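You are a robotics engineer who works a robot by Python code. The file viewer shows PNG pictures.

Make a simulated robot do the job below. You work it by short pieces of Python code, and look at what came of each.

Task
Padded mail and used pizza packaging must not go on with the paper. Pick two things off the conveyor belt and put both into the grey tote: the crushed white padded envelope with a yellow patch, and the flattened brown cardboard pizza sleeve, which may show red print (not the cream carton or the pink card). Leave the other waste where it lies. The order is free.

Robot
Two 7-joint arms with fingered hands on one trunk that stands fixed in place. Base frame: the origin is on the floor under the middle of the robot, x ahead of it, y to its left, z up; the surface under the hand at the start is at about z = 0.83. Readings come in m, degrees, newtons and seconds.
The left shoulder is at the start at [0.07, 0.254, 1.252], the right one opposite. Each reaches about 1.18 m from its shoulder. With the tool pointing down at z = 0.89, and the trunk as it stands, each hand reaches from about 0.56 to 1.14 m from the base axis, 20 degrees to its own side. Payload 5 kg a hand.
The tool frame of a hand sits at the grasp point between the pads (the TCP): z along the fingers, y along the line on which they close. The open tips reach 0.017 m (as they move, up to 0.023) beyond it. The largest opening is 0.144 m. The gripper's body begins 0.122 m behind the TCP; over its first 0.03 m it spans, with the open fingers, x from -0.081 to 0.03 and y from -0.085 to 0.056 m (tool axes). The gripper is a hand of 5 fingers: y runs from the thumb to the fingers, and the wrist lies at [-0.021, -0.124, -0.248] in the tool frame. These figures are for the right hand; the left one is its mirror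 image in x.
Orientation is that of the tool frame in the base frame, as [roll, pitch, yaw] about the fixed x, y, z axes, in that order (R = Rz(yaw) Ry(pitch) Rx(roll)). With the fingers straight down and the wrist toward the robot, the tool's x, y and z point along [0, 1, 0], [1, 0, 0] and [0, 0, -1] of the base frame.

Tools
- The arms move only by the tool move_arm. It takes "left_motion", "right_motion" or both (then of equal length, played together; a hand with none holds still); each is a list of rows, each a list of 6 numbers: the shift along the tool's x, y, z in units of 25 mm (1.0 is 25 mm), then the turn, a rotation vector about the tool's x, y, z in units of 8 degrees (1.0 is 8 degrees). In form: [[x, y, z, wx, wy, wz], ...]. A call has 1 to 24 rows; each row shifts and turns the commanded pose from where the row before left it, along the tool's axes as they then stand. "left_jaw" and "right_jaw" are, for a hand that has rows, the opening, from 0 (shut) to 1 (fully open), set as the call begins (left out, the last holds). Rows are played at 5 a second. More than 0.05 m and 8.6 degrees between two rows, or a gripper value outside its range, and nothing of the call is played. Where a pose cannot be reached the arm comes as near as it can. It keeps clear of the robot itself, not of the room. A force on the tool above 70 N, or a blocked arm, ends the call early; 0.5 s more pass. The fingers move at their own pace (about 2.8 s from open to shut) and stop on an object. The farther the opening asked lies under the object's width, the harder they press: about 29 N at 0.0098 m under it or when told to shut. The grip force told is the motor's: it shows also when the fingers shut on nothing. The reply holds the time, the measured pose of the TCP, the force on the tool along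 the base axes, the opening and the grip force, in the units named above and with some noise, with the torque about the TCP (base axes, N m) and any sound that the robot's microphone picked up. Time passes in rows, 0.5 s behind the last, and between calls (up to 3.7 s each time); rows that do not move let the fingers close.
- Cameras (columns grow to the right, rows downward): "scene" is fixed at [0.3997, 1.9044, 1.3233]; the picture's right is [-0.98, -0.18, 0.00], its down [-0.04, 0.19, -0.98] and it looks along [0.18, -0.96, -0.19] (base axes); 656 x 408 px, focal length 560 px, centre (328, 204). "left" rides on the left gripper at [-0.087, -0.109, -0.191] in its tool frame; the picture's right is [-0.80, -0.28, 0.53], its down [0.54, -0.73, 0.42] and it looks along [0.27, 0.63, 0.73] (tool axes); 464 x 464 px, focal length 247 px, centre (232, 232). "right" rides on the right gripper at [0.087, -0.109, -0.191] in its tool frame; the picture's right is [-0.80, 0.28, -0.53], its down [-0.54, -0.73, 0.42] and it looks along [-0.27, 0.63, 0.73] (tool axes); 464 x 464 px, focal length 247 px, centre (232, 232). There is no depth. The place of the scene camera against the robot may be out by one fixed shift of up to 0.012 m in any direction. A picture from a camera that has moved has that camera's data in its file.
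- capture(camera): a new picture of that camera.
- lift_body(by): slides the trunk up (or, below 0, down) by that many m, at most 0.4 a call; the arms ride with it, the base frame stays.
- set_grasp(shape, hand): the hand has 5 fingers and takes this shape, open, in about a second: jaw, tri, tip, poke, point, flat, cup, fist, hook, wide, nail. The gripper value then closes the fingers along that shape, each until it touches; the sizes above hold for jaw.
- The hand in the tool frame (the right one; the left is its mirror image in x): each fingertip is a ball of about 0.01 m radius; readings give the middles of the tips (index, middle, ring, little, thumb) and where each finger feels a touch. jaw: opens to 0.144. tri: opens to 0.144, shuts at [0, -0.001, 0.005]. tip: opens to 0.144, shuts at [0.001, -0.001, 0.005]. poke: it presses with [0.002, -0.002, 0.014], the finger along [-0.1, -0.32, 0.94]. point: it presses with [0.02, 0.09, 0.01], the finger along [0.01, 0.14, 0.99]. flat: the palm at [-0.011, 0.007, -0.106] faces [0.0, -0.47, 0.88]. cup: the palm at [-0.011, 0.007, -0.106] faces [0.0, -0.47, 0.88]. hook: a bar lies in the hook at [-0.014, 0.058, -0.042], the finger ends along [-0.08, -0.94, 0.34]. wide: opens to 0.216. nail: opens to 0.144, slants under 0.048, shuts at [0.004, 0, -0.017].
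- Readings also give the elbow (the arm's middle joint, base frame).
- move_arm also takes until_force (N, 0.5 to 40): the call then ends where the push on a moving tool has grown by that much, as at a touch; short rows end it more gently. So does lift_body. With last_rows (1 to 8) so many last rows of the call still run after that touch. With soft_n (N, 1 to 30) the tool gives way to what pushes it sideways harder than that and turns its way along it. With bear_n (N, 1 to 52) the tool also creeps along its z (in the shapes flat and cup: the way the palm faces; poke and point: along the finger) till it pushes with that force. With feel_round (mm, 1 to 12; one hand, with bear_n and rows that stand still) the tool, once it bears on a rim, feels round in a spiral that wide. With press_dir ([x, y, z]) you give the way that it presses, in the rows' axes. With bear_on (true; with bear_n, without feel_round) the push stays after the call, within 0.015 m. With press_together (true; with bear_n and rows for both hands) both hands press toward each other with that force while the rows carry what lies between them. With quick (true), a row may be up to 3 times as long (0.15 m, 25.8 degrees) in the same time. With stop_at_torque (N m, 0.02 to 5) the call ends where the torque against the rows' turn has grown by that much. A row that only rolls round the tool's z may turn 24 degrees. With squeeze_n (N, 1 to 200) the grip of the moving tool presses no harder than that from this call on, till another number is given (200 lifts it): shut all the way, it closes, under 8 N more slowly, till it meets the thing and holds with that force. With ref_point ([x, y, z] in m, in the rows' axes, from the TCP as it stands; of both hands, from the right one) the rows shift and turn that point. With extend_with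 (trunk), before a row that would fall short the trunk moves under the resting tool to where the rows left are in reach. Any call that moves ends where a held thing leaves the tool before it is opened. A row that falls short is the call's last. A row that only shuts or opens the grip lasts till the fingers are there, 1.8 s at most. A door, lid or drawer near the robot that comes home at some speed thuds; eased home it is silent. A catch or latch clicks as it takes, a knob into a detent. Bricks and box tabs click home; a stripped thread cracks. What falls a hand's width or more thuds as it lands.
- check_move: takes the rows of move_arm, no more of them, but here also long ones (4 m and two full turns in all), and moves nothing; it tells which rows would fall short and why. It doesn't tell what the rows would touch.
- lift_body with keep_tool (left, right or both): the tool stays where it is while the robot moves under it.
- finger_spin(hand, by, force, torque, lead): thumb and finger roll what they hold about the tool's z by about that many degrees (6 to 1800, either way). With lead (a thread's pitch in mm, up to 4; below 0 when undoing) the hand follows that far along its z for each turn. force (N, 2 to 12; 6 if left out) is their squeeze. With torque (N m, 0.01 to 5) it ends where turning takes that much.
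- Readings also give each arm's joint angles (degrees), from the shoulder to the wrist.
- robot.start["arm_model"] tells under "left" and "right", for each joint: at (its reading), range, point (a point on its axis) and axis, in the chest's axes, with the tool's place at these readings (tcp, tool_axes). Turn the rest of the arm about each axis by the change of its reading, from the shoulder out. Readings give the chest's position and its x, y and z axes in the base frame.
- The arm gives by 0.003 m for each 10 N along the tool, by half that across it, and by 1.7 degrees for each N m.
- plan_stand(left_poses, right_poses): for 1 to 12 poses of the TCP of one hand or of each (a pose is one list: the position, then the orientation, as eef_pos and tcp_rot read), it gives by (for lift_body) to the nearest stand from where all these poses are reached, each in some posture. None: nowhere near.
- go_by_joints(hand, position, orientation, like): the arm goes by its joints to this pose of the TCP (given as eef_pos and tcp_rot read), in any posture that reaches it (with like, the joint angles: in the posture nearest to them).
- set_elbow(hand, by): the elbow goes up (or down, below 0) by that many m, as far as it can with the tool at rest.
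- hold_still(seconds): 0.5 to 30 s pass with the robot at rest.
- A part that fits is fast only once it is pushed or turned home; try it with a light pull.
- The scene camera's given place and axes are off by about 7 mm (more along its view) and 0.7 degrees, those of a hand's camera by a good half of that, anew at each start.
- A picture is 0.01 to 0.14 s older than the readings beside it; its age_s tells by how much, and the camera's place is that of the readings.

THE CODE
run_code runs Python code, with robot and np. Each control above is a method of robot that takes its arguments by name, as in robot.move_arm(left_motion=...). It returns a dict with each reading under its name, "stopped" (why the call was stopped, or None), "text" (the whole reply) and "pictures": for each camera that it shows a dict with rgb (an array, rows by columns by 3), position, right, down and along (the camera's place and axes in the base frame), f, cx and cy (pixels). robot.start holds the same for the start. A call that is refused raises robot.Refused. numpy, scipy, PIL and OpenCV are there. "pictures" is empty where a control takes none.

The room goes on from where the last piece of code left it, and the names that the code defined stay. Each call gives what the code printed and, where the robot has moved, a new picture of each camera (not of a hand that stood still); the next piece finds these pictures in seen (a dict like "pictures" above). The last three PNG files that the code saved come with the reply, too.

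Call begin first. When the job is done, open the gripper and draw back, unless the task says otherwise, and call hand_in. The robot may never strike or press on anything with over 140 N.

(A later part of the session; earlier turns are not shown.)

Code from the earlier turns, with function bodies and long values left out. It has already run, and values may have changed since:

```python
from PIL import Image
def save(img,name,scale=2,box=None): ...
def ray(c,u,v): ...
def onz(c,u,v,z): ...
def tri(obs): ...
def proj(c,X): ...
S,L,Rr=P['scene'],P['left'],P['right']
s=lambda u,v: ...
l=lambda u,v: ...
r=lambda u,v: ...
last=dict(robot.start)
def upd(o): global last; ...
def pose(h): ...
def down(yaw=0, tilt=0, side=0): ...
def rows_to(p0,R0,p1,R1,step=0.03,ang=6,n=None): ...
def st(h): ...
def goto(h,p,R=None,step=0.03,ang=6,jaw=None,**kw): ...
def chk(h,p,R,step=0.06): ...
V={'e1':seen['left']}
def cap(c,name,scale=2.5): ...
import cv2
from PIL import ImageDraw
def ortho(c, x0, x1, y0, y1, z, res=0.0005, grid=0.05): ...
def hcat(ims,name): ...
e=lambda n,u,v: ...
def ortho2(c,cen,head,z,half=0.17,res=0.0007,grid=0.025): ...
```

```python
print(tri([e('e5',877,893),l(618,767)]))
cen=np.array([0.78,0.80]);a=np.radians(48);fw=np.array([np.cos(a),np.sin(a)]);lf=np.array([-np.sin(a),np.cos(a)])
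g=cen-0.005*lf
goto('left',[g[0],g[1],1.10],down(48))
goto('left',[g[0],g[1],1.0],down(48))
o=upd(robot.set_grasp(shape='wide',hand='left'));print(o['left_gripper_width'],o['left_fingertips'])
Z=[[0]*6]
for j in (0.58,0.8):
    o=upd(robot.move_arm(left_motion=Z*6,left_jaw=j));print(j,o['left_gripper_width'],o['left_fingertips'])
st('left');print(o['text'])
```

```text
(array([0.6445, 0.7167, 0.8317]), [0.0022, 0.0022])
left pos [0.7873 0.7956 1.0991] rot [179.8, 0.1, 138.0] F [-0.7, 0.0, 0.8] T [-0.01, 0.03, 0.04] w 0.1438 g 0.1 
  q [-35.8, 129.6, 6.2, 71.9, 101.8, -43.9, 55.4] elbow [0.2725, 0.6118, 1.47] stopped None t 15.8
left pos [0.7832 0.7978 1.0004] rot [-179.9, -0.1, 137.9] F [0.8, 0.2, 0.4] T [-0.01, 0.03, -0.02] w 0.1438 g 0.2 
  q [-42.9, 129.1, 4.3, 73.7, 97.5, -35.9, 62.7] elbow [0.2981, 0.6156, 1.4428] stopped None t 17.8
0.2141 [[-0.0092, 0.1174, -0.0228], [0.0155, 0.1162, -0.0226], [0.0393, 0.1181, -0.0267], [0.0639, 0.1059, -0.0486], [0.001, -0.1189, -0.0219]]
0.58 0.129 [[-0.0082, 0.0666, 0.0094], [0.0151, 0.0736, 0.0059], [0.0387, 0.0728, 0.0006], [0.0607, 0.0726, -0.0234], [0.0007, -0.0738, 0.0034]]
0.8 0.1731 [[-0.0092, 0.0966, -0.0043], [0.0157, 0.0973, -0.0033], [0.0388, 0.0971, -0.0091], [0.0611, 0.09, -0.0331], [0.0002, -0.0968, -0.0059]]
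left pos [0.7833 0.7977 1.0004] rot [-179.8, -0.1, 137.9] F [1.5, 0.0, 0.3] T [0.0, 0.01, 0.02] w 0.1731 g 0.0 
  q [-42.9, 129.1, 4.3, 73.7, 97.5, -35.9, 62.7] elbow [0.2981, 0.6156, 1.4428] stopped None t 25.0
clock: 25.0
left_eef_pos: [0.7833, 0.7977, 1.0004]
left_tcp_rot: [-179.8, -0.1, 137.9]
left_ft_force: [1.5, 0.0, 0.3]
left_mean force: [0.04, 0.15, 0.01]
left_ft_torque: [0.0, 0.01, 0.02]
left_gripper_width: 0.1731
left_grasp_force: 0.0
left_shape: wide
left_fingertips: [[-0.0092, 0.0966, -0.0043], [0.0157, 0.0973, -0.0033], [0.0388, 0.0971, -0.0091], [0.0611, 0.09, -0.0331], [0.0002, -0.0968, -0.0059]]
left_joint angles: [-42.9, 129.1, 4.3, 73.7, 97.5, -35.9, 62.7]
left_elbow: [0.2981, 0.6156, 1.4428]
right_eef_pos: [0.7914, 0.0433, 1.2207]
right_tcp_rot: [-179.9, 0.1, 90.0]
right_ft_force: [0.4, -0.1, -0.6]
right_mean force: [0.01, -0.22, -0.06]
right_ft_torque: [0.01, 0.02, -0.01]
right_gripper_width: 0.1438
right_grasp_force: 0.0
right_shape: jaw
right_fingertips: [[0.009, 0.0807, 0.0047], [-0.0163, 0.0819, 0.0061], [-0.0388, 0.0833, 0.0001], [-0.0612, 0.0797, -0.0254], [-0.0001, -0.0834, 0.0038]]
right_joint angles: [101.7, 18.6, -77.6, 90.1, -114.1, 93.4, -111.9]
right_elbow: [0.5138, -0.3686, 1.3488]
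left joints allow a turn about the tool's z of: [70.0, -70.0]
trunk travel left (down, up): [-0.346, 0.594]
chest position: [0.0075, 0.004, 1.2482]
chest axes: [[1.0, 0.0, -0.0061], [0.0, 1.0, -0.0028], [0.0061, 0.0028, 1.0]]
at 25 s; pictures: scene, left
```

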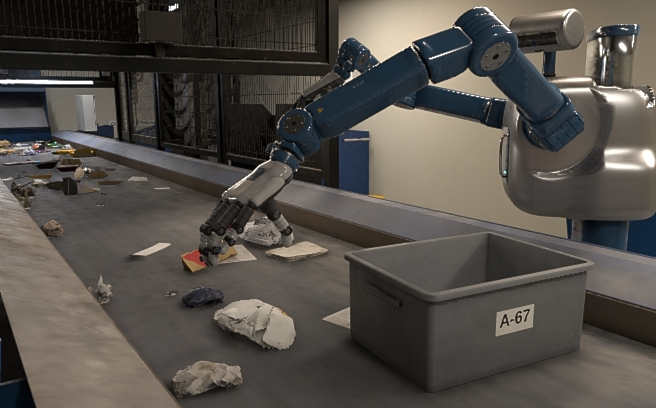

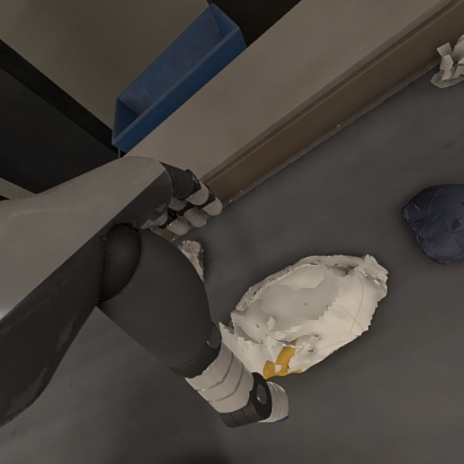

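```python
goto('left',[g[0],g[1],0.92],down(48),step=0.02)
o=goto('left',[g[0],g[1],0.855],down(48),step=0.006,until_force=4)
print(o['text'][:600])
cap('left','e6')
```

```text
left pos [0.7817 0.7971 0.9196] rot [-179.7, 0.0, 137.9] F [0.4, -0.7, -0.1] T [0.09, -0.03, -0.02] w 0.1731 g 0.1 
  q [-51.3, 130.2, 3.8, 72.9, 94.0, -29.0, 70.0] elbow [0.3292, 0.6099, 1.4141] stopped None t 26.5
left pos [0.7856 0.7961 0.8549] rot [179.6, -0.1, 137.9] F [-0.5, -0.5, 0.2] T [-0.01, 0.01, 0.02] w 0.1731 g 0.0 
  q [-59.6, 131.5, 4.7, 70.4, 89.7, -24.0, 77.4] elbow [0.3565, 0.6018, 1.378] stopped None t 29.5
clock: 29.5
left_eef_pos: [0.7856, 0.7961, 0.8549]
left_tcp_rot: [179.6, -0.1, 137.9]
left_ft_force: [-0.5, -0.5, 0.2]
left_ft_torque: [-0.01, 0.01, 0.02]
left_gripper_width: 0.1731
left_grasp_force: 0.0
left_shape: wide
left_fingertips: [[-0.0092, 0.0966, -0.0043], [0.0157, 0.0973, -0.0033], [0.0394, 0.0979, -0.0095], [0.0611, 0.09, -0.0331], [0.0002, -0.0968, -0.0059]]
left_joint angles: [-59.6, 131.5, 4.7, 70.4, 89.7, -24.0, 77.4]
left_elbow: [0.3565, 0.6018, 1.378]
right_eef_pos: [0.7915, 0.0434, 1.2206]
right_tcp_rot: [-179.9, 0.1, 90.0]
right_ft_force: [0.4, -0.6, -0.2]
right_ft_torque:
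at 30 s; pictures: scene, left, e6.png
```

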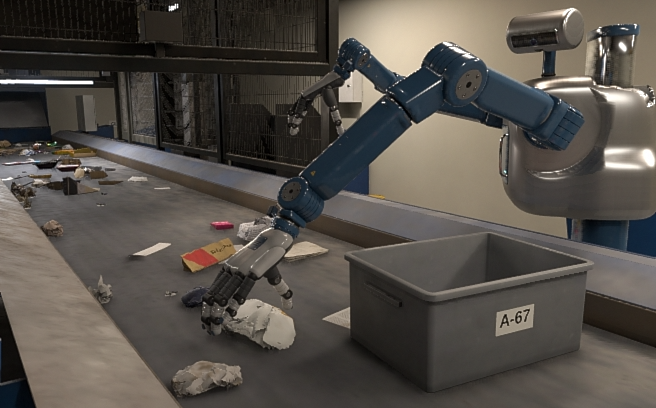

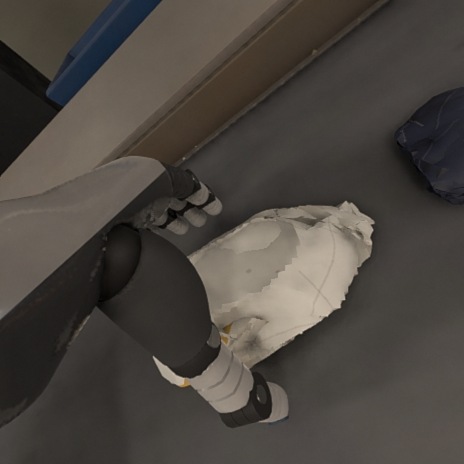

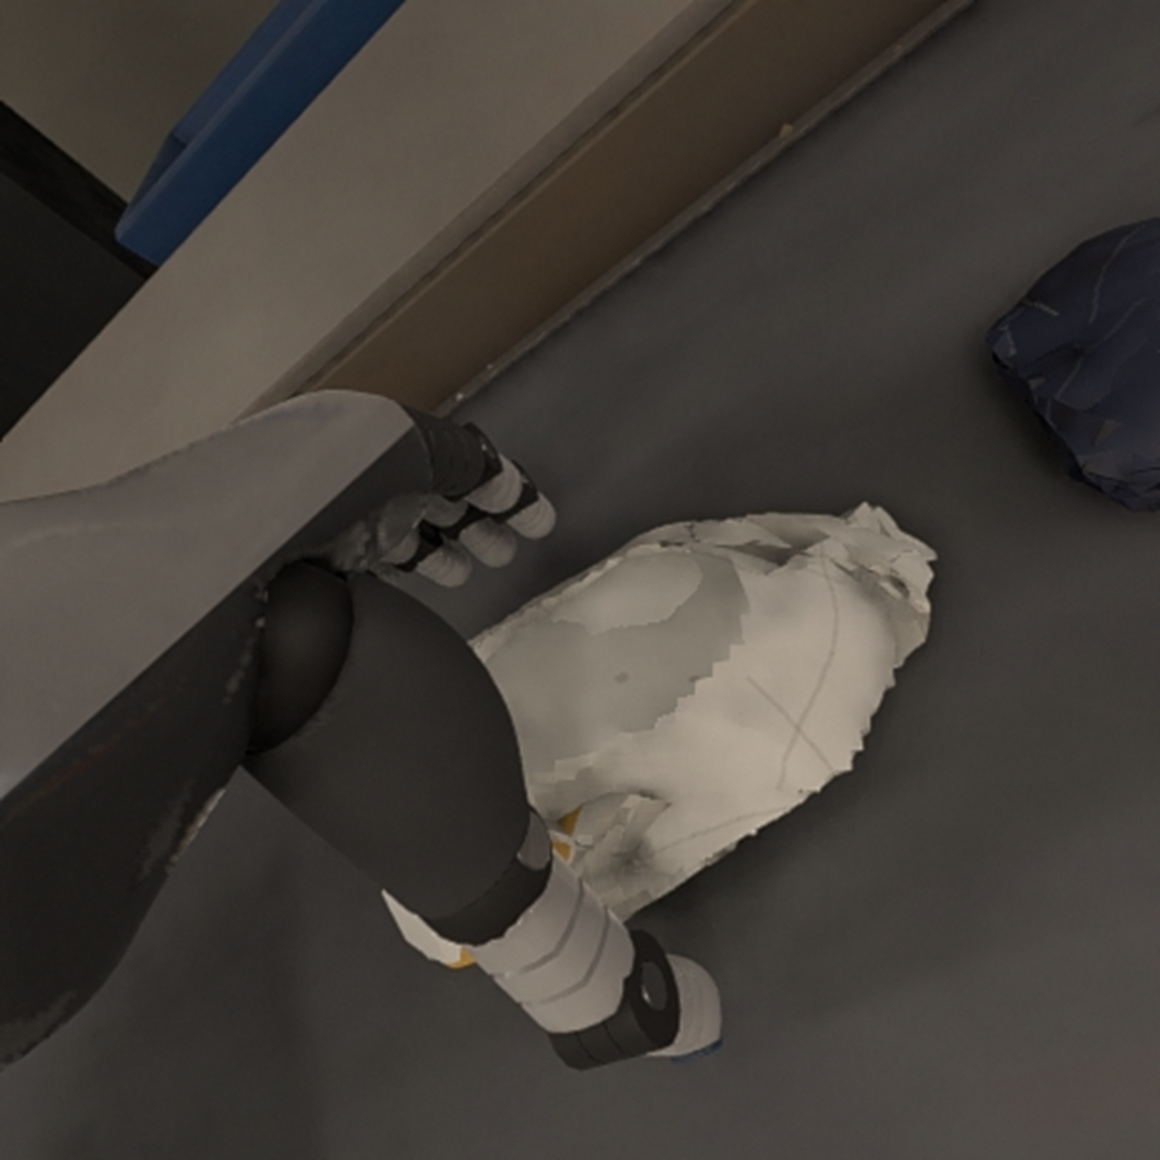

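```python
o=goto('left',[g[0],g[1],0.828],down(48),step=0.002,until_force=3)
print([x for x in o['text'].split('\n') if 'touch' in x or 'stop' in x])
zt=pose('left')[0][2];print(zt)
```

```text
left pos [0.7861 0.7964 0.8371] rot [179.3, -0.1, 137.9] F [0.7, -0.3, 0.2] T [0.06, -0.03, -0.01] w 0.1731 g 0.0 
  q [-61.6, 132.7, 3.5, 69.9, 88.2, -21.7, 80.9] elbow [0.3688, 0.5966, 1.367] stopped stopped in row 13 (left hand): the force on the tool changed by as much as was asked; the commanded pose now lies on the row's line, as far along as the tool got t 32.6
['left_touch: [-, [0.0094, 0.1015, 0.0089], -, -, -]', "stopped in row 13 (left hand): the force on the tool changed by as much as was asked; the commanded pose now lies on the row's line, as far along as the tool got"]
0.8371
at 33 s; pictures: scene, left
```

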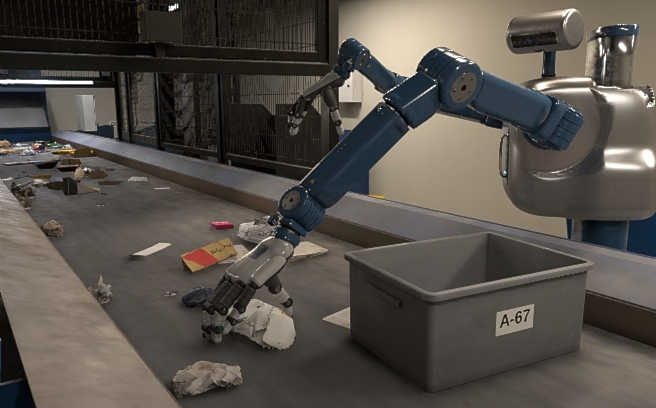

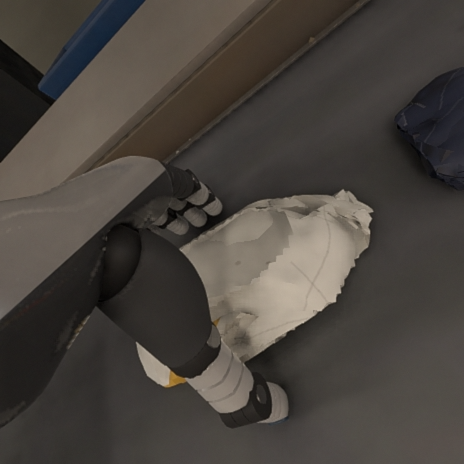

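```python
def tips(h,o=None):
    print('tips',last[h+'_fingertips']); 
    if o: print([x for x in o['text'].split('\n') if 'touch' in x or 'stop' in x or 'sound' in x or 'mean' in x or 'hear' in x])
goto('left',[g[0],g[1],0.849],down(48),step=0.006)
o=upd(robot.move_arm(left_motion=Z*12,left_jaw=0.4,squeeze_n=12));st('left');tips('left',o)
```

```text
left pos [0.7814 0.7984 0.8479] rot [-179.6, 0.4, 138.5] F [-0.5, -0.5, -0.2] T [0.0, -0.01, -0.03] w 0.1731 g 0.1 
  q [-60.0, 131.2, 4.7, 70.2, 91.3, -23.7, 76.4] elbow [0.3557, 0.6047, 1.3754] stopped None t 34.3
left pos [0.7817 0.7981 0.848 ] rot [-179.6, 0.4, 138.5] F [-0.2, -0.6, 1.1] T [-0.03, -0.01, -0.02] w 0.065 g 0.6 
  q [-60.0, 131.2, 4.7, 70.2, 91.4, -23.7, 76.4] elbow [0.3557, 0.6047, 1.3754] stopped None t 37.6
tips [[-0.0082, 0.043, 0.006], [0.0147, 0.0416, 0.0061], [0.039, 0.0367, -0.0003], [0.0591, 0.0557, -0.0162], [-0.0004, -0.0437, 0.0039]]
['left_mean force: [-0.05, -0.12, -0.02]', 'right_mean force: [0.07, 0.14, 0.04]']
at 38 s; pictures: scene, left
```

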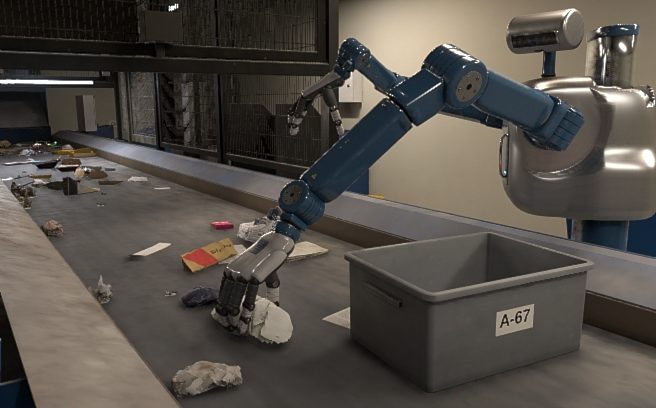

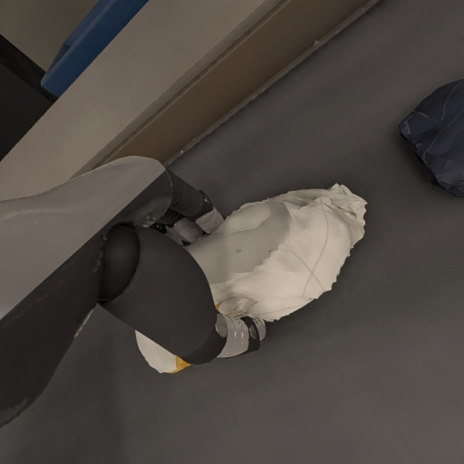

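```python
print(o['text'])
o=upd(robot.hold_still(seconds=1));st('left');tips('left',o)
cap('left','e7');cap('scene','s7',0)
save(V['s7']['rgb'],'s7.png',7,(180,240,320,370))
```

```text
clock: 37.6
left_eef_pos: [0.7817, 0.7981, 0.848]
left_tcp_rot: [-179.6, 0.4, 138.5]
left_ft_force: [-0.2, -0.6, 1.1]
left_mean force: [-0.05, -0.12, -0.02]
left_ft_torque: [-0.03, -0.01, -0.02]
left_gripper_width: 0.065
left_grasp_force: 0.6
left_shape: wide
left_fingertips: [[-0.0082, 0.043, 0.006], [0.0147, 0.0416, 0.0061], [0.039, 0.0367, -0.0003], [0.0591, 0.0557, -0.0162], [-0.0004, -0.0437, 0.0039]]
left_joint angles: [-60.0, 131.2, 4.7, 70.2, 91.4, -23.7, 76.4]
left_elbow: [0.3557, 0.6047, 1.3754]
right_eef_pos: [0.7914, 0.0433, 1.2207]
right_tcp_rot: [-179.9, 0.1, 90.0]
right_ft_force: [0.2, 0.7, 0.2]
right_mean force: [0.07, 0.14, 0.04]
right_ft_torque: [-0.01, 0.03, -0.01]
right_gripper_width: 0.1438
right_grasp_force: 0.2
right_shape: jaw
right_fingertips: [[0.009, 0.0807, 0.0047], [-0.0163, 0.0819, 0.0061], [-0.0388, 0.0833, 0.0001], [-0.0612, 0.0797, -0.0254], [-0.0001, -0.0834, 0.0038]]
right_joint angles: [101.7, 18.6, -77.6, 90.1, -114.1, 93.4, -111.8]
right_elbow: [0.5112, -0.3729, 1.3484]
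left joints allow a turn about the tool's z of: [20.0, -30.0]
trunk travel left (down, up): [-0.346, 0.594]
chest position: [0.0076, 0.0033, 1.2483]
chest axes: [[1.0, 0.0, -0.0063], [0.0, 1.0, -0.0027], [0.0063, 0.0027, 1.0]]
left pos [0.7817 0.7982 0.848 ] rot [-179.6, 0.4, 138.5] F [-0.4, 0.3, 0.4] T [-0.01, 0.02, 0.04] w 0.065 g 0.4 
  q [-60.0, 131.2, 4.7, 70.2, 91.4, -23.7, 76.4] elbow [0.3557, 0.6047, 1.3754] stopped None t 40.7
tips [[-0.0082, 0.043, 0.006], [0.0147, 0.0416, 0.0061], [0.039, 0.0367, -0.0003], [0.0591, 0.0557, -0.0162], [-0.0004, -0.0437, 0.0039]]
['left_mean force: [0.15, 0.21, 0.13]', 'right_mean force: [-0.22, 0.02, -0.12]']
at 41 s; pictures: scene, e7.png, s7.png
```

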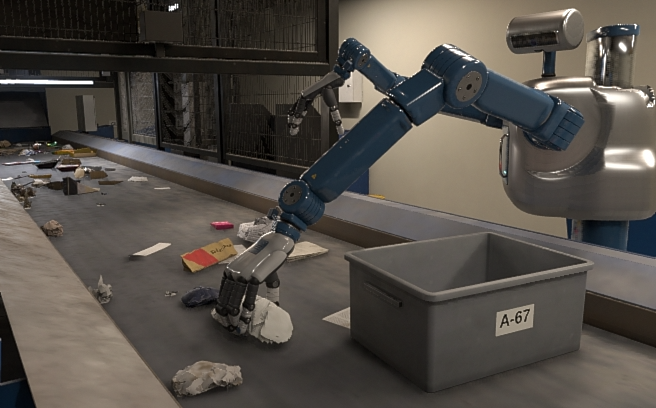

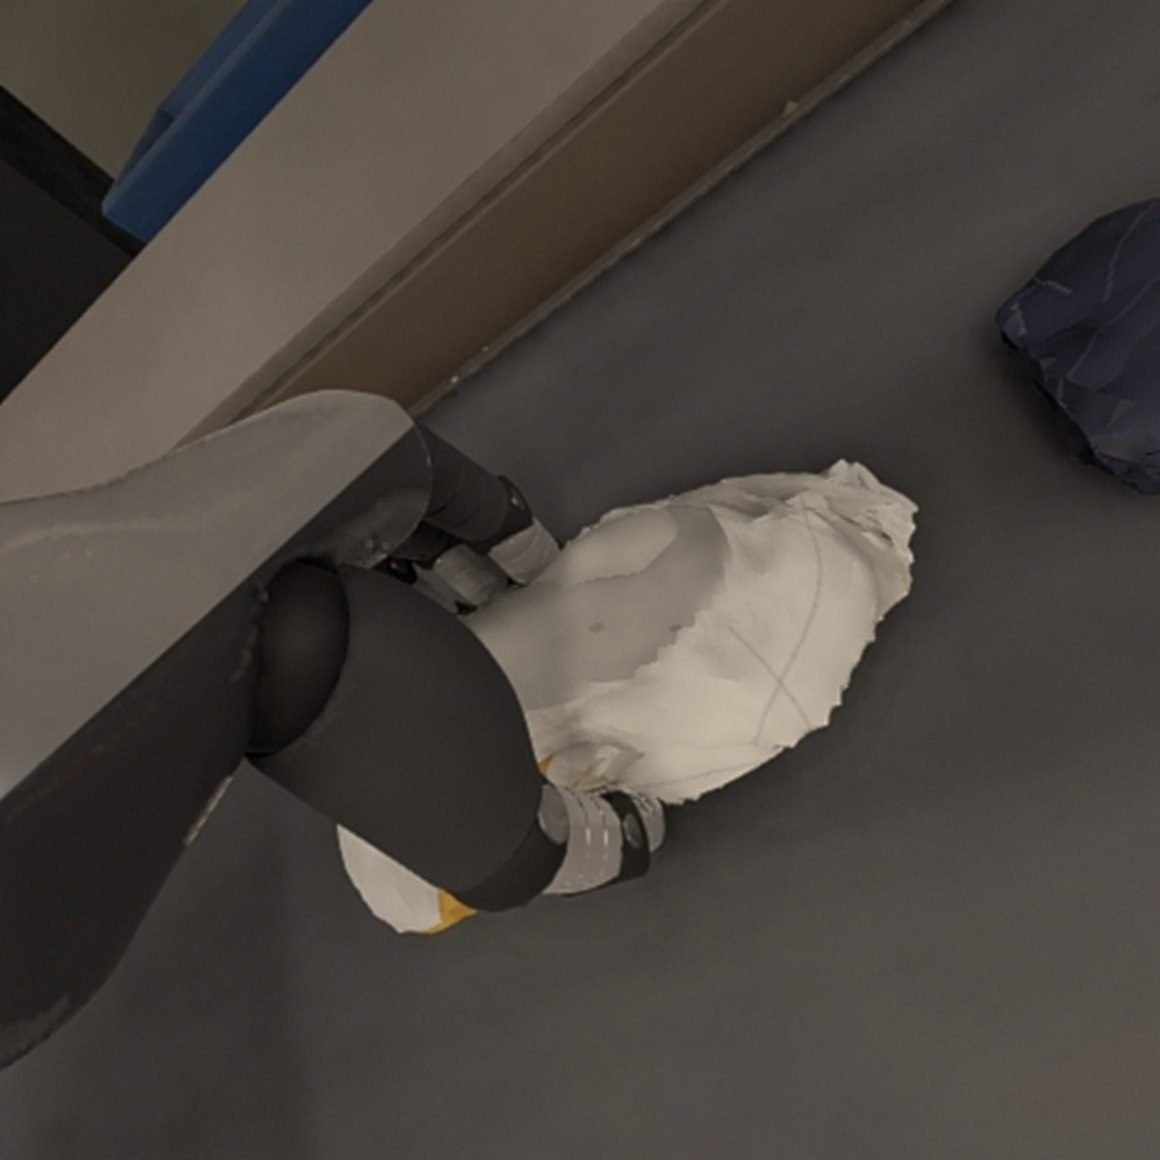

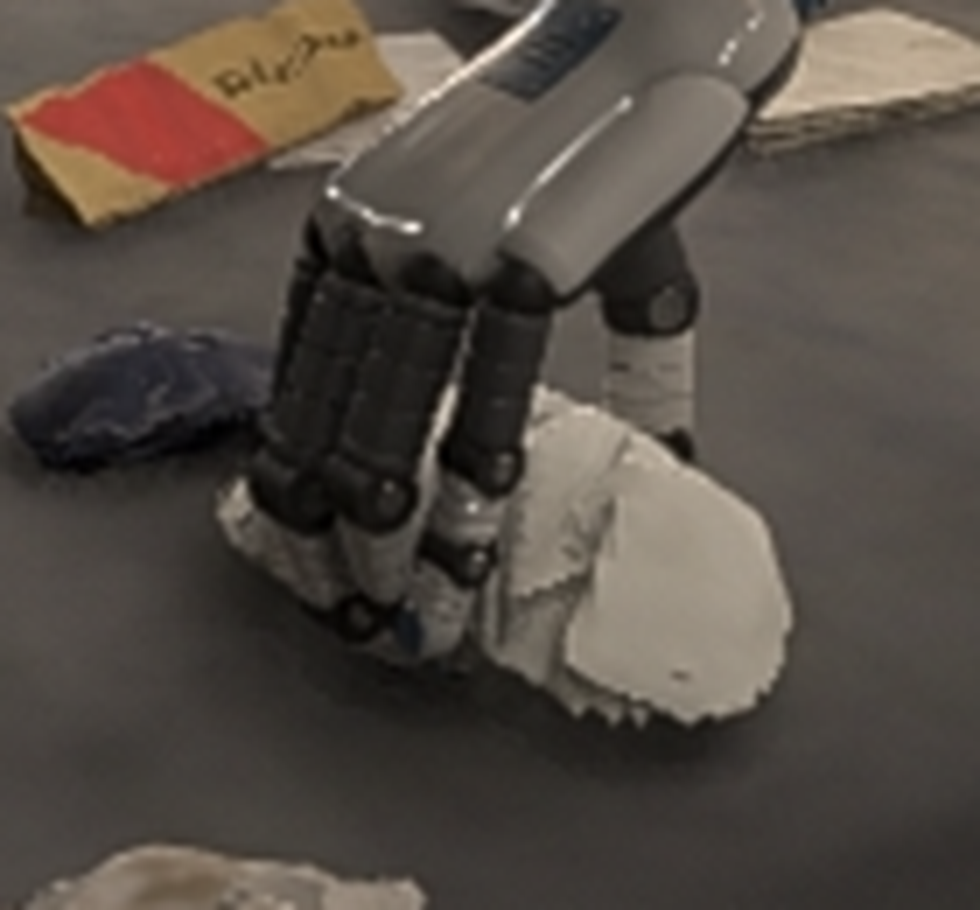

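```python
o=upd(robot.move_arm(left_motion=Z*8,left_jaw=0.25,squeeze_n=8));st('left');tips('left',o)
cap('left','e8');cap('scene','s8',0)
save(V['s8']['rgb'],'s8.png',7,(180,240,320,370))
```

```text
left pos [0.7817 0.7981 0.848 ] rot [-179.6, 0.4, 138.5] F [-0.2, 1.1, 0.4] T [0.02, 0.04, 0.0] w 0.0458 g 0.9 
  q [-60.0, 131.2, 4.7, 70.2, 91.4, -23.7, 76.4] elbow [0.3557, 0.6047, 1.3754] stopped None t 43.2
tips [[-0.0087, 0.0328, 0.0055], [0.0149, 0.0326, 0.0056], [0.0393, 0.0277, -0.0003], [0.0591, 0.0557, -0.0162], [-0.0002, -0.0358, 0.006]]
['left_mean force: [-0.05, 0.27, -0.09]', 'right_mean force: [0.04, -0.02, 0.13]']
at 45 s; pictures: scene, left, e8.png, s8.png
```

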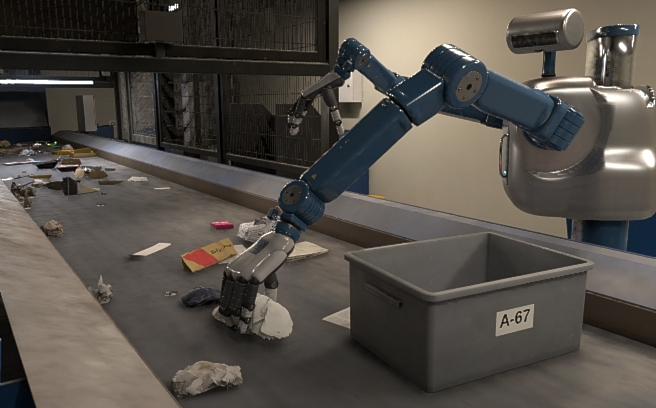

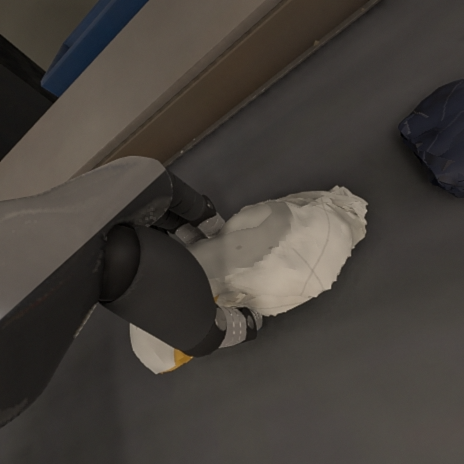

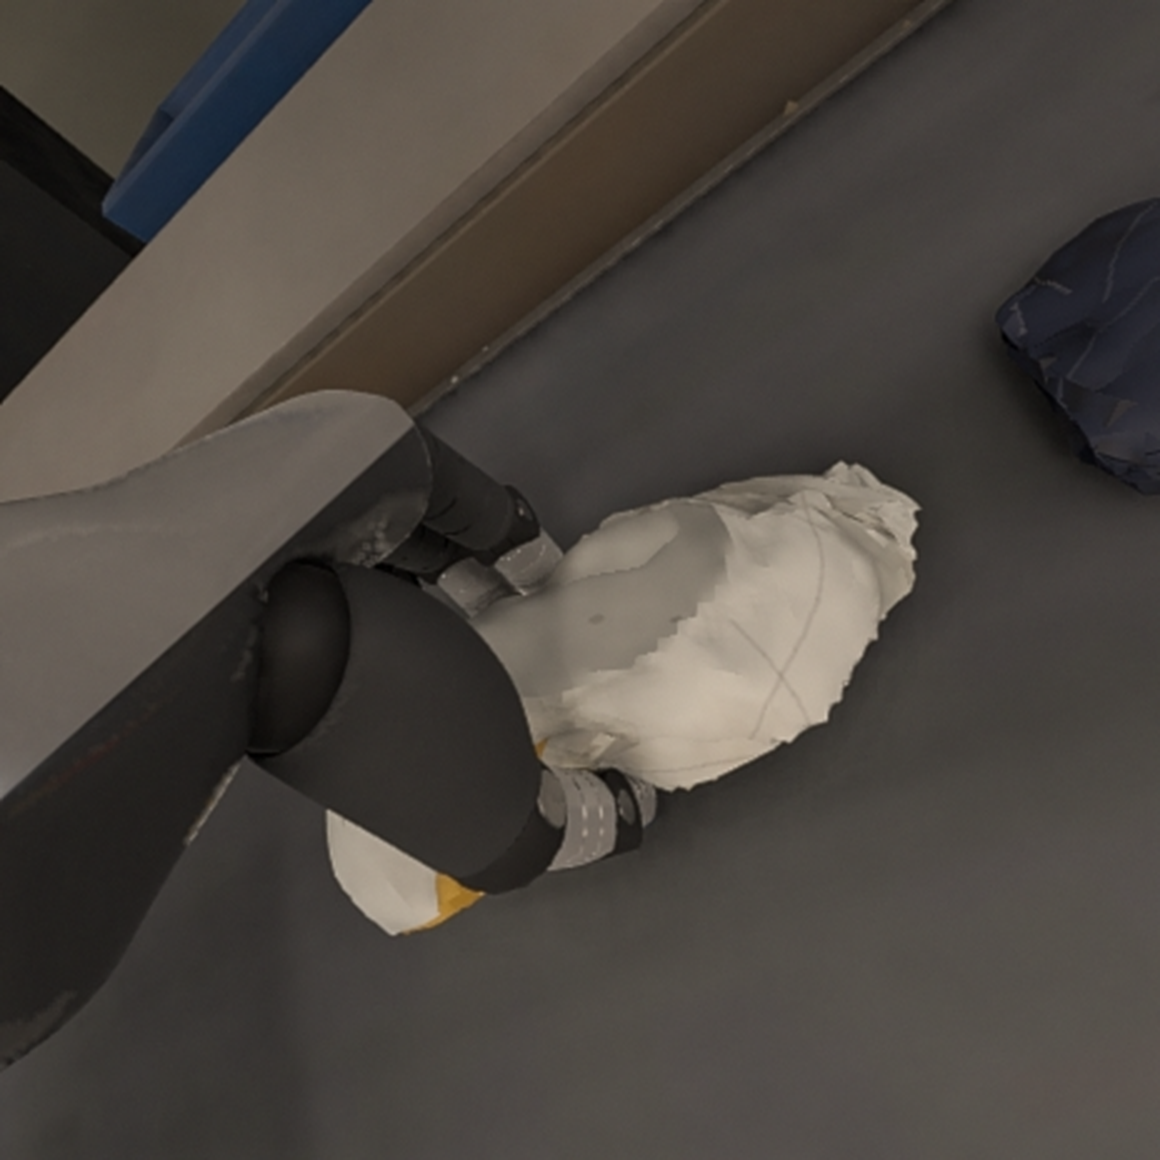

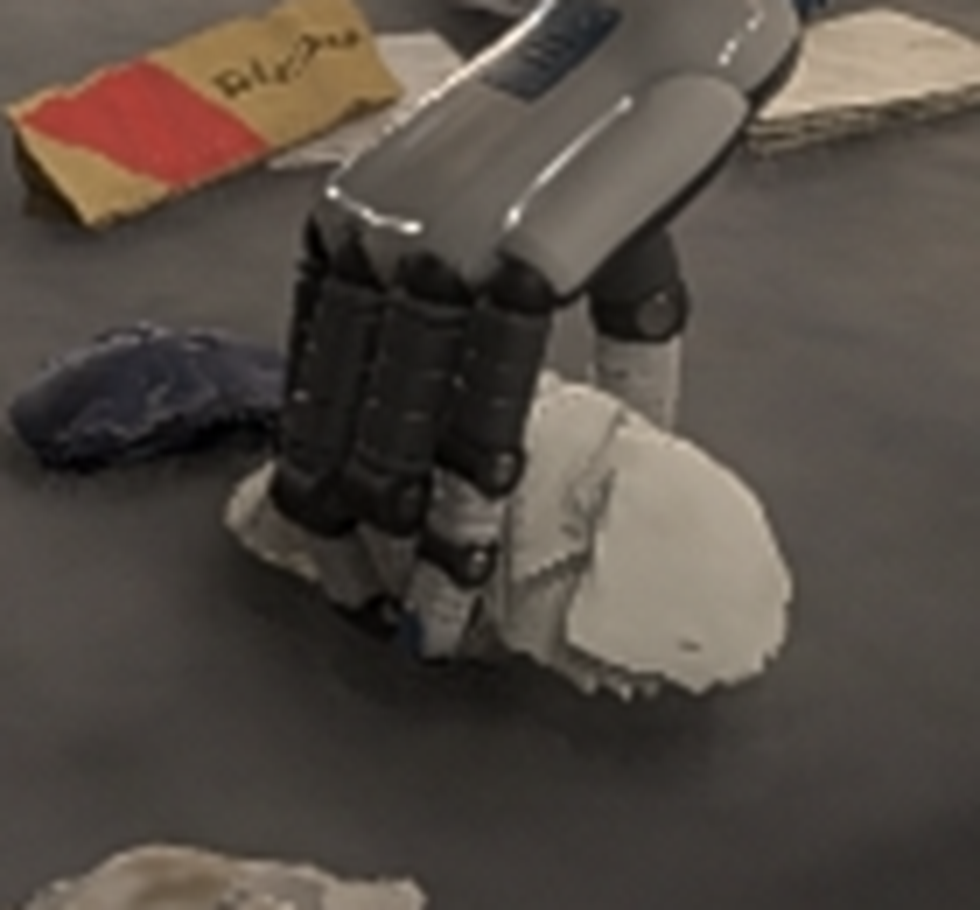

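```python
o=goto('left',[g[0],g[1],0.90],down(48),step=0.008);tips('left',o)
print('A',tri([(V['e1'],392,392),e('e2',1045,1043)]),tri([(V['e1'],392,392),e('e2',1045,1043),(S,345,255)]))
print('B',tri([(V['e1'],188,433),e('e5',265,940)]),tri([(V['e1'],188,433),e('e5',265,940),(S,431,297)]))
hcat([ortho(c,0.0,0.7,0.45,1.15,1.0,0.0014) for c in (S,V['e1'],V['e5'])],'o.png')
```

```text
left pos [0.7841 0.7942 0.9009] rot [-179.9, 0.0, 137.9] F [0.5, -0.1, -0.1] T [0.02, 0.01, -0.01] w 0.0434 g 0.2 
  q [-53.7, 130.3, 4.6, 72.4, 92.3, -27.9, 72.2] elbow [0.3331, 0.6093, 1.4004] stopped None t 46.5
tips [[-0.0097, 0.0309, 0.0057], [0.0145, 0.0288, 0.0062], [0.0393, 0.0253, -0.0009], [0.0591, 0.0557, -0.0162], [0.0001, -0.0339, 0.0038]]
[]
A (array([0.5725, 0.7991, 0.8799]), [0.0004, 0.0004]) (array([0.5787, 0.7958, 0.9923]), [0.0018, 0.0062, 0.0067])
B (array([0.4039, 1.0245, 1.0084]), [0.0014, 0.0014]) (array([0.398 , 1.0324, 1.0012]), [0.0037, 0.0031, 0.0033])
at 47 s; pictures: scene, left, o.png
```

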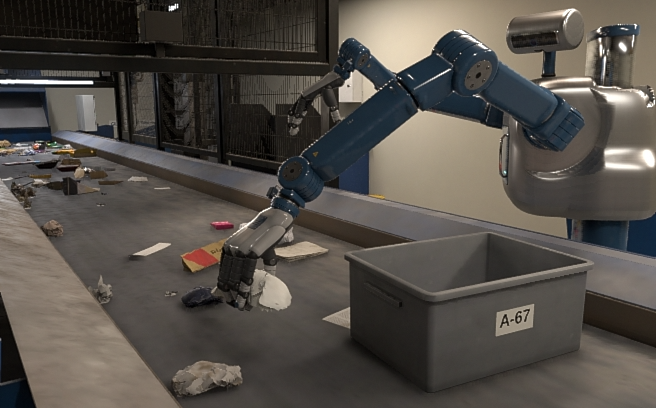

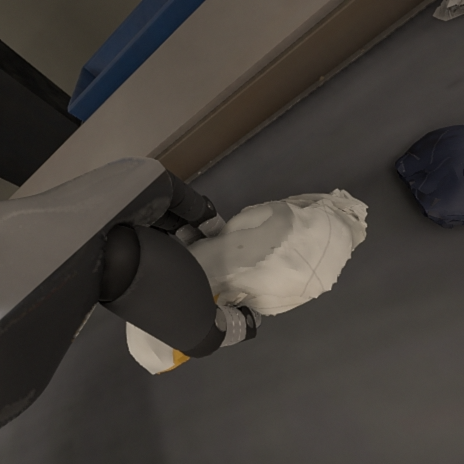

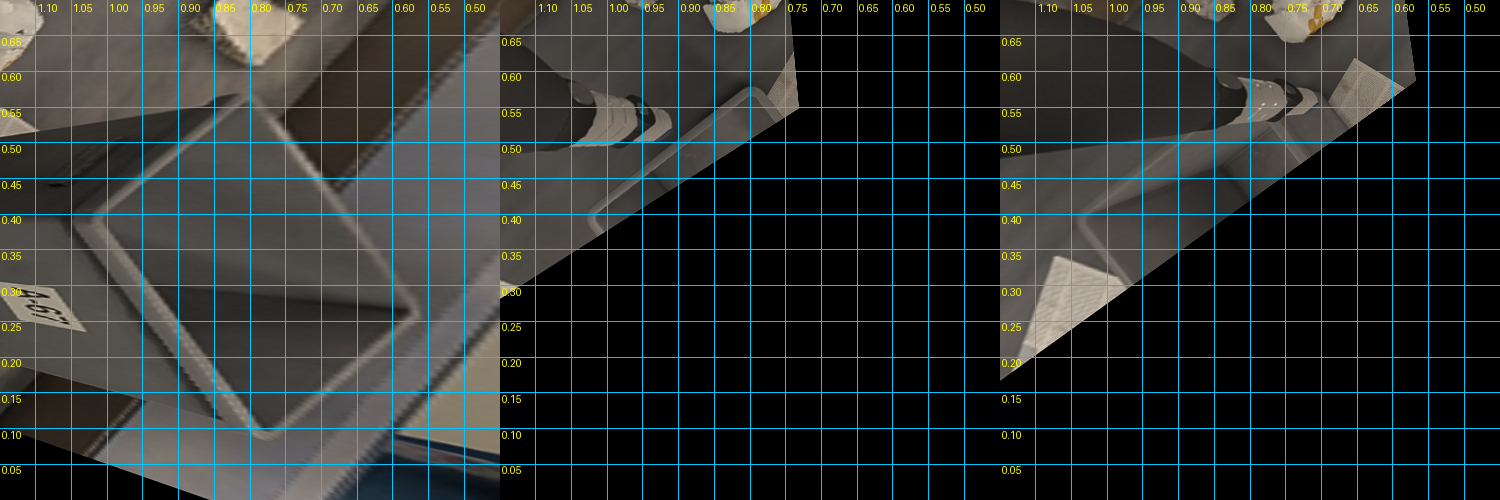

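```python
o=goto('left',[g[0]-0.02,g[1]-0.01,1.10],down(48),step=0.015);tips('left',o)
def chkpath(h,wps):
    p0,R0=pose(h);rows=[]
    for p,R in wps:
        rows+=rows_to(p0,R0,p,R,n=24//len(wps));p0,R0=np.array(p,float),R
    print(robot.check_move(**{h+'_motion':rows})['text'])
for hd in (90,110,127):
    print(hd);chkpath('left',[([0.33,0.79,1.11],down(hd)),([0.33,0.79,0.87],down(hd))])
```

```text
left pos [0.7647 0.7878 1.0985] rot [-179.9, 0.0, 137.9] F [-0.3, -0.6, 0.1] T [0.01, -0.03, 0.0] w 0.0434 g 0.7 
  q [-31.2, 129.0, 2.9, 77.0, 99.3, -43.9, 58.2] elbow [0.252, 0.6155, 1.4838] stopped None t 54.6
tips [[-0.0097, 0.0309, 0.0057], [0.0145, 0.0288, 0.0062], [0.0393, 0.0253, -0.0009], [0.0591, 0.0557, -0.0162], [0.0001, -0.0339, 0.0038]]
[]
90
every row is in reach
left fingertips at the last pose, as now bent (base frame): [[0.338, 0.821, 0.864], [0.314, 0.819, 0.864], [0.29, 0.815, 0.87], [0.27, 0.845, 0.886], [0.329, 0.756, 0.866]]
110
every row is in reach
left fingertips at the last pose, as now bent (base frame): [[0.327, 0.822, 0.864], [0.305, 0.812, 0.864], [0.284, 0.8, 0.87], [0.255, 0.822, 0.886], [0.341, 0.758, 0.866]]
127
every row is in reach
left fingertips at the last pose, as now bent (base frame): [[0.318, 0.82, 0.864], [0.3, 0.804, 0.864], [0.284, 0.786, 0.87], [0.249, 0.799, 0.886], [0.35, 0.762, 0.865]]
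at 56 s; pictures: scene, left
```

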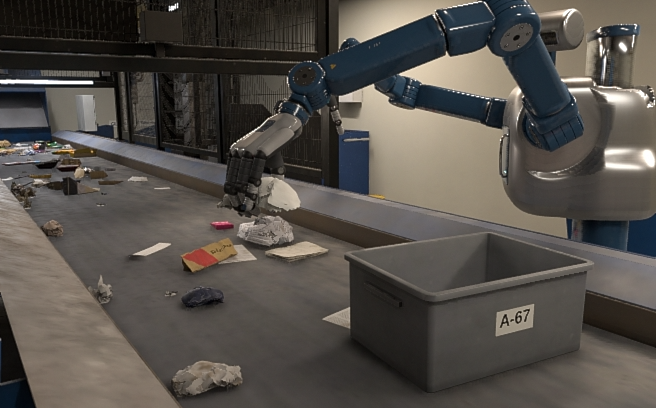

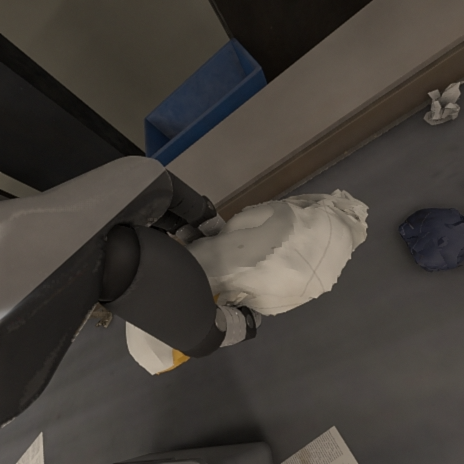

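```python
o=goto('left',[0.33,0.795,1.10],down(105),step=0.02,ang=3);tips('left',o)
cap('left','t1')
hcat([ortho(V['t1'],0.0,0.7,0.45,1.15,1.0,0.001)],'o.png')
```

```text
left pos [0.3285 0.7921 1.1018] rot [179.8, -0.1, -165.0] F [0.6, -0.5, 0.2] T [0.02, 0.03, -0.04] w 0.0434 g 0.5 
  q [27.2, 135.2, -47.6, 122.0, 82.4, -73.9, 115.4] elbow [-0.0515, 0.5993, 1.5401] stopped None t 65.2
tips [[-0.0097, 0.0309, 0.0057], [0.0145, 0.0288, 0.0062], [0.0393, 0.0253, -0.0009], [0.0591, 0.0557, -0.0162], [0.0002, -0.033, 0.0037]]
[]
at 66 s; pictures: scene, left, t1.png, o.png
```

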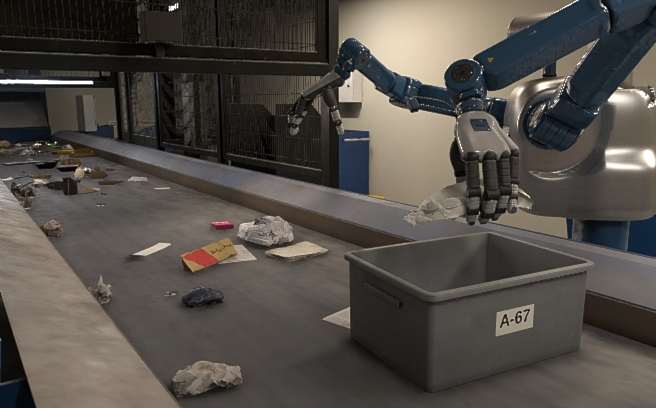

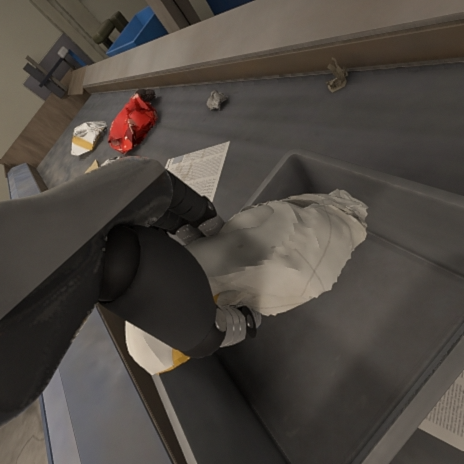

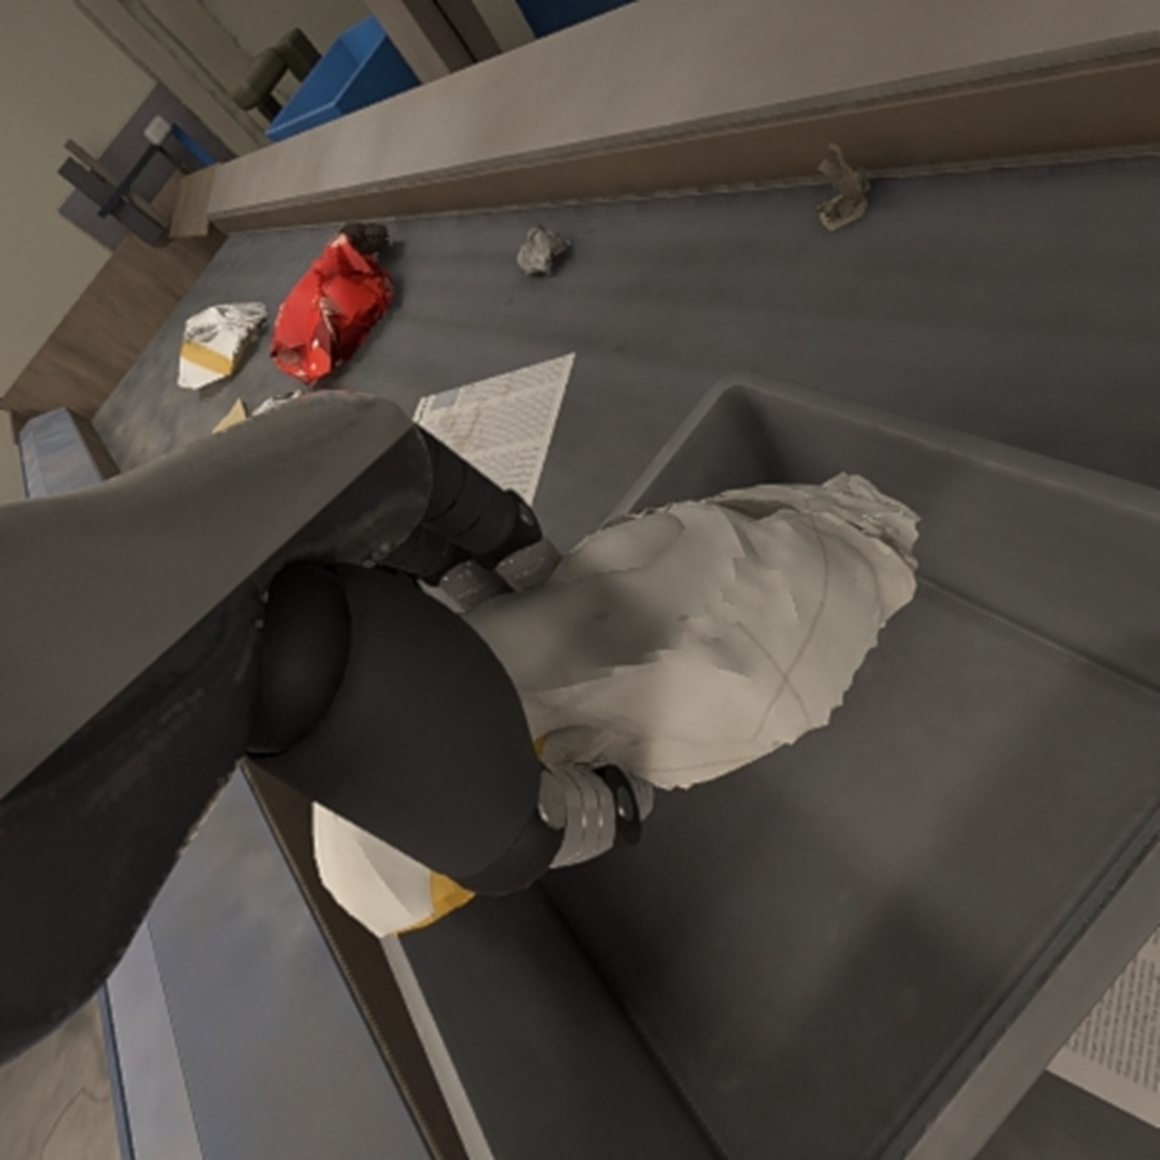

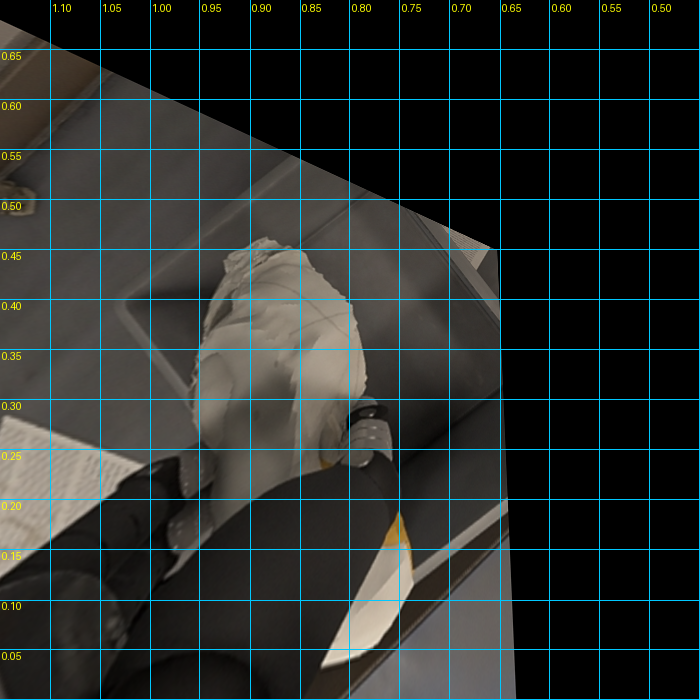

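```python
print(onz(V['t1'],87,140,0.85), onz(V['t1'],133,122,0.86), onz(V['t1'],94,168,0.84))
save(V['t1']['rgb'],'z.png',8,(50,80,180,190))
```

```text
[-0.91578405  2.24179202  0.85      ] [-0.36508799  1.95552315  0.86      ] [-0.69344472  1.83061174  0.84      ]
at 66 s; pictures: z.png
```

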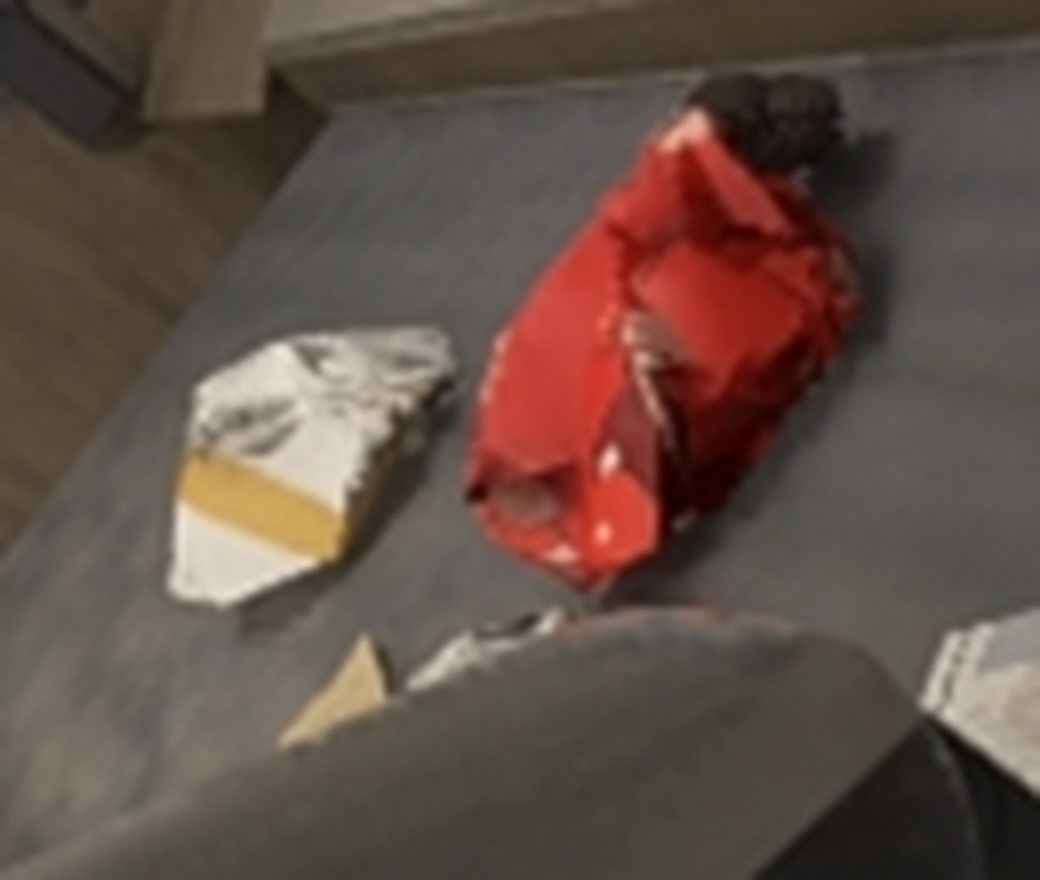

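```python
tc=np.array([0.331,0.791]);a=np.radians(37.5);tl=np.array([np.cos(a),np.sin(a)]);tw=np.array([-np.sin(a),np.cos(a)])
d=tc-0.02*tl+0.003*tw
goto('left',[d[0],d[1],1.06],down(118),step=0.015,ang=3)
o=goto('left',[d[0],d[1],0.94],down(118),step=0.006,until_force=4);tips('left',o)
```

```text
left pos [0.3152 0.783  1.0585] rot [180.0, 0.1, -152.1] F [0.0, -0.2, -1.1] T [-0.01, 0.03, 0.01] w 0.0431 g 0.5 
  q [23.2, 132.0, -47.9, 122.4, 83.8, -78.4, 129.7] elbow [-0.0255, 0.6201, 1.5271] stopped None t 72.6
left pos [0.314  0.783  0.9398] rot [-179.9, 0.1, -152.1] F [0.4, 0.1, -0.5] T [0.04, 0.01, -0.01] w 0.0431 g 0.1 
  q [18.7, 122.7, -54.2, 122.8, 72.8, -74.0, 140.4] elbow [0.0141, 0.6637, 1.4734] stopped None t 78.2
tips [[-0.0097, 0.0309, 0.0057], [0.0145, 0.0288, 0.0062], [0.0393, 0.0253, -0.0009], [0.0591, 0.0557, -0.0162], [0.0002, -0.033, 0.0037]]
[]
at 79 s; pictures: scene, left
```

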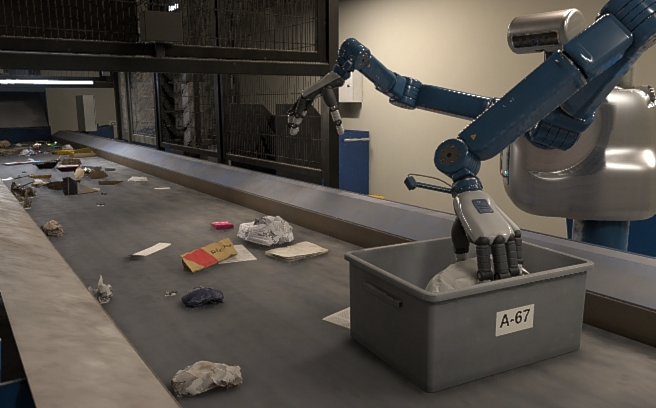

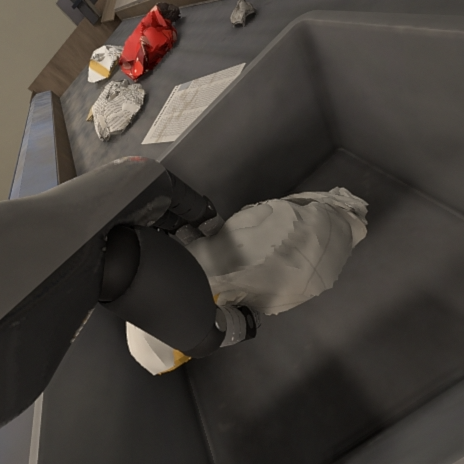

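```python
o=goto('left',[d[0],d[1],0.862],down(118),step=0.004,until_force=3);tips('left',o)
```

```text
left pos [0.3125 0.7787 0.8618] rot [179.9, -0.1, -151.5] F [0.0, 0.5, 0.5] T [-0.02, -0.01, -0.02] w 0.0431 g 0.5 
  q [15.4, 115.2, -56.8, 120.7, 66.1, -73.1, 146.6] elbow [0.0449, 0.6886, 1.42] stopped None t 87.4
tips [[-0.0097, 0.0309, 0.0057], [0.0145, 0.0288, 0.0062], [0.0393, 0.0253, -0.0009], [0.0591, 0.0557, -0.0162], [0.0002, -0.033, 0.0037]]
[]
at 88 s; pictures: scene, left
```

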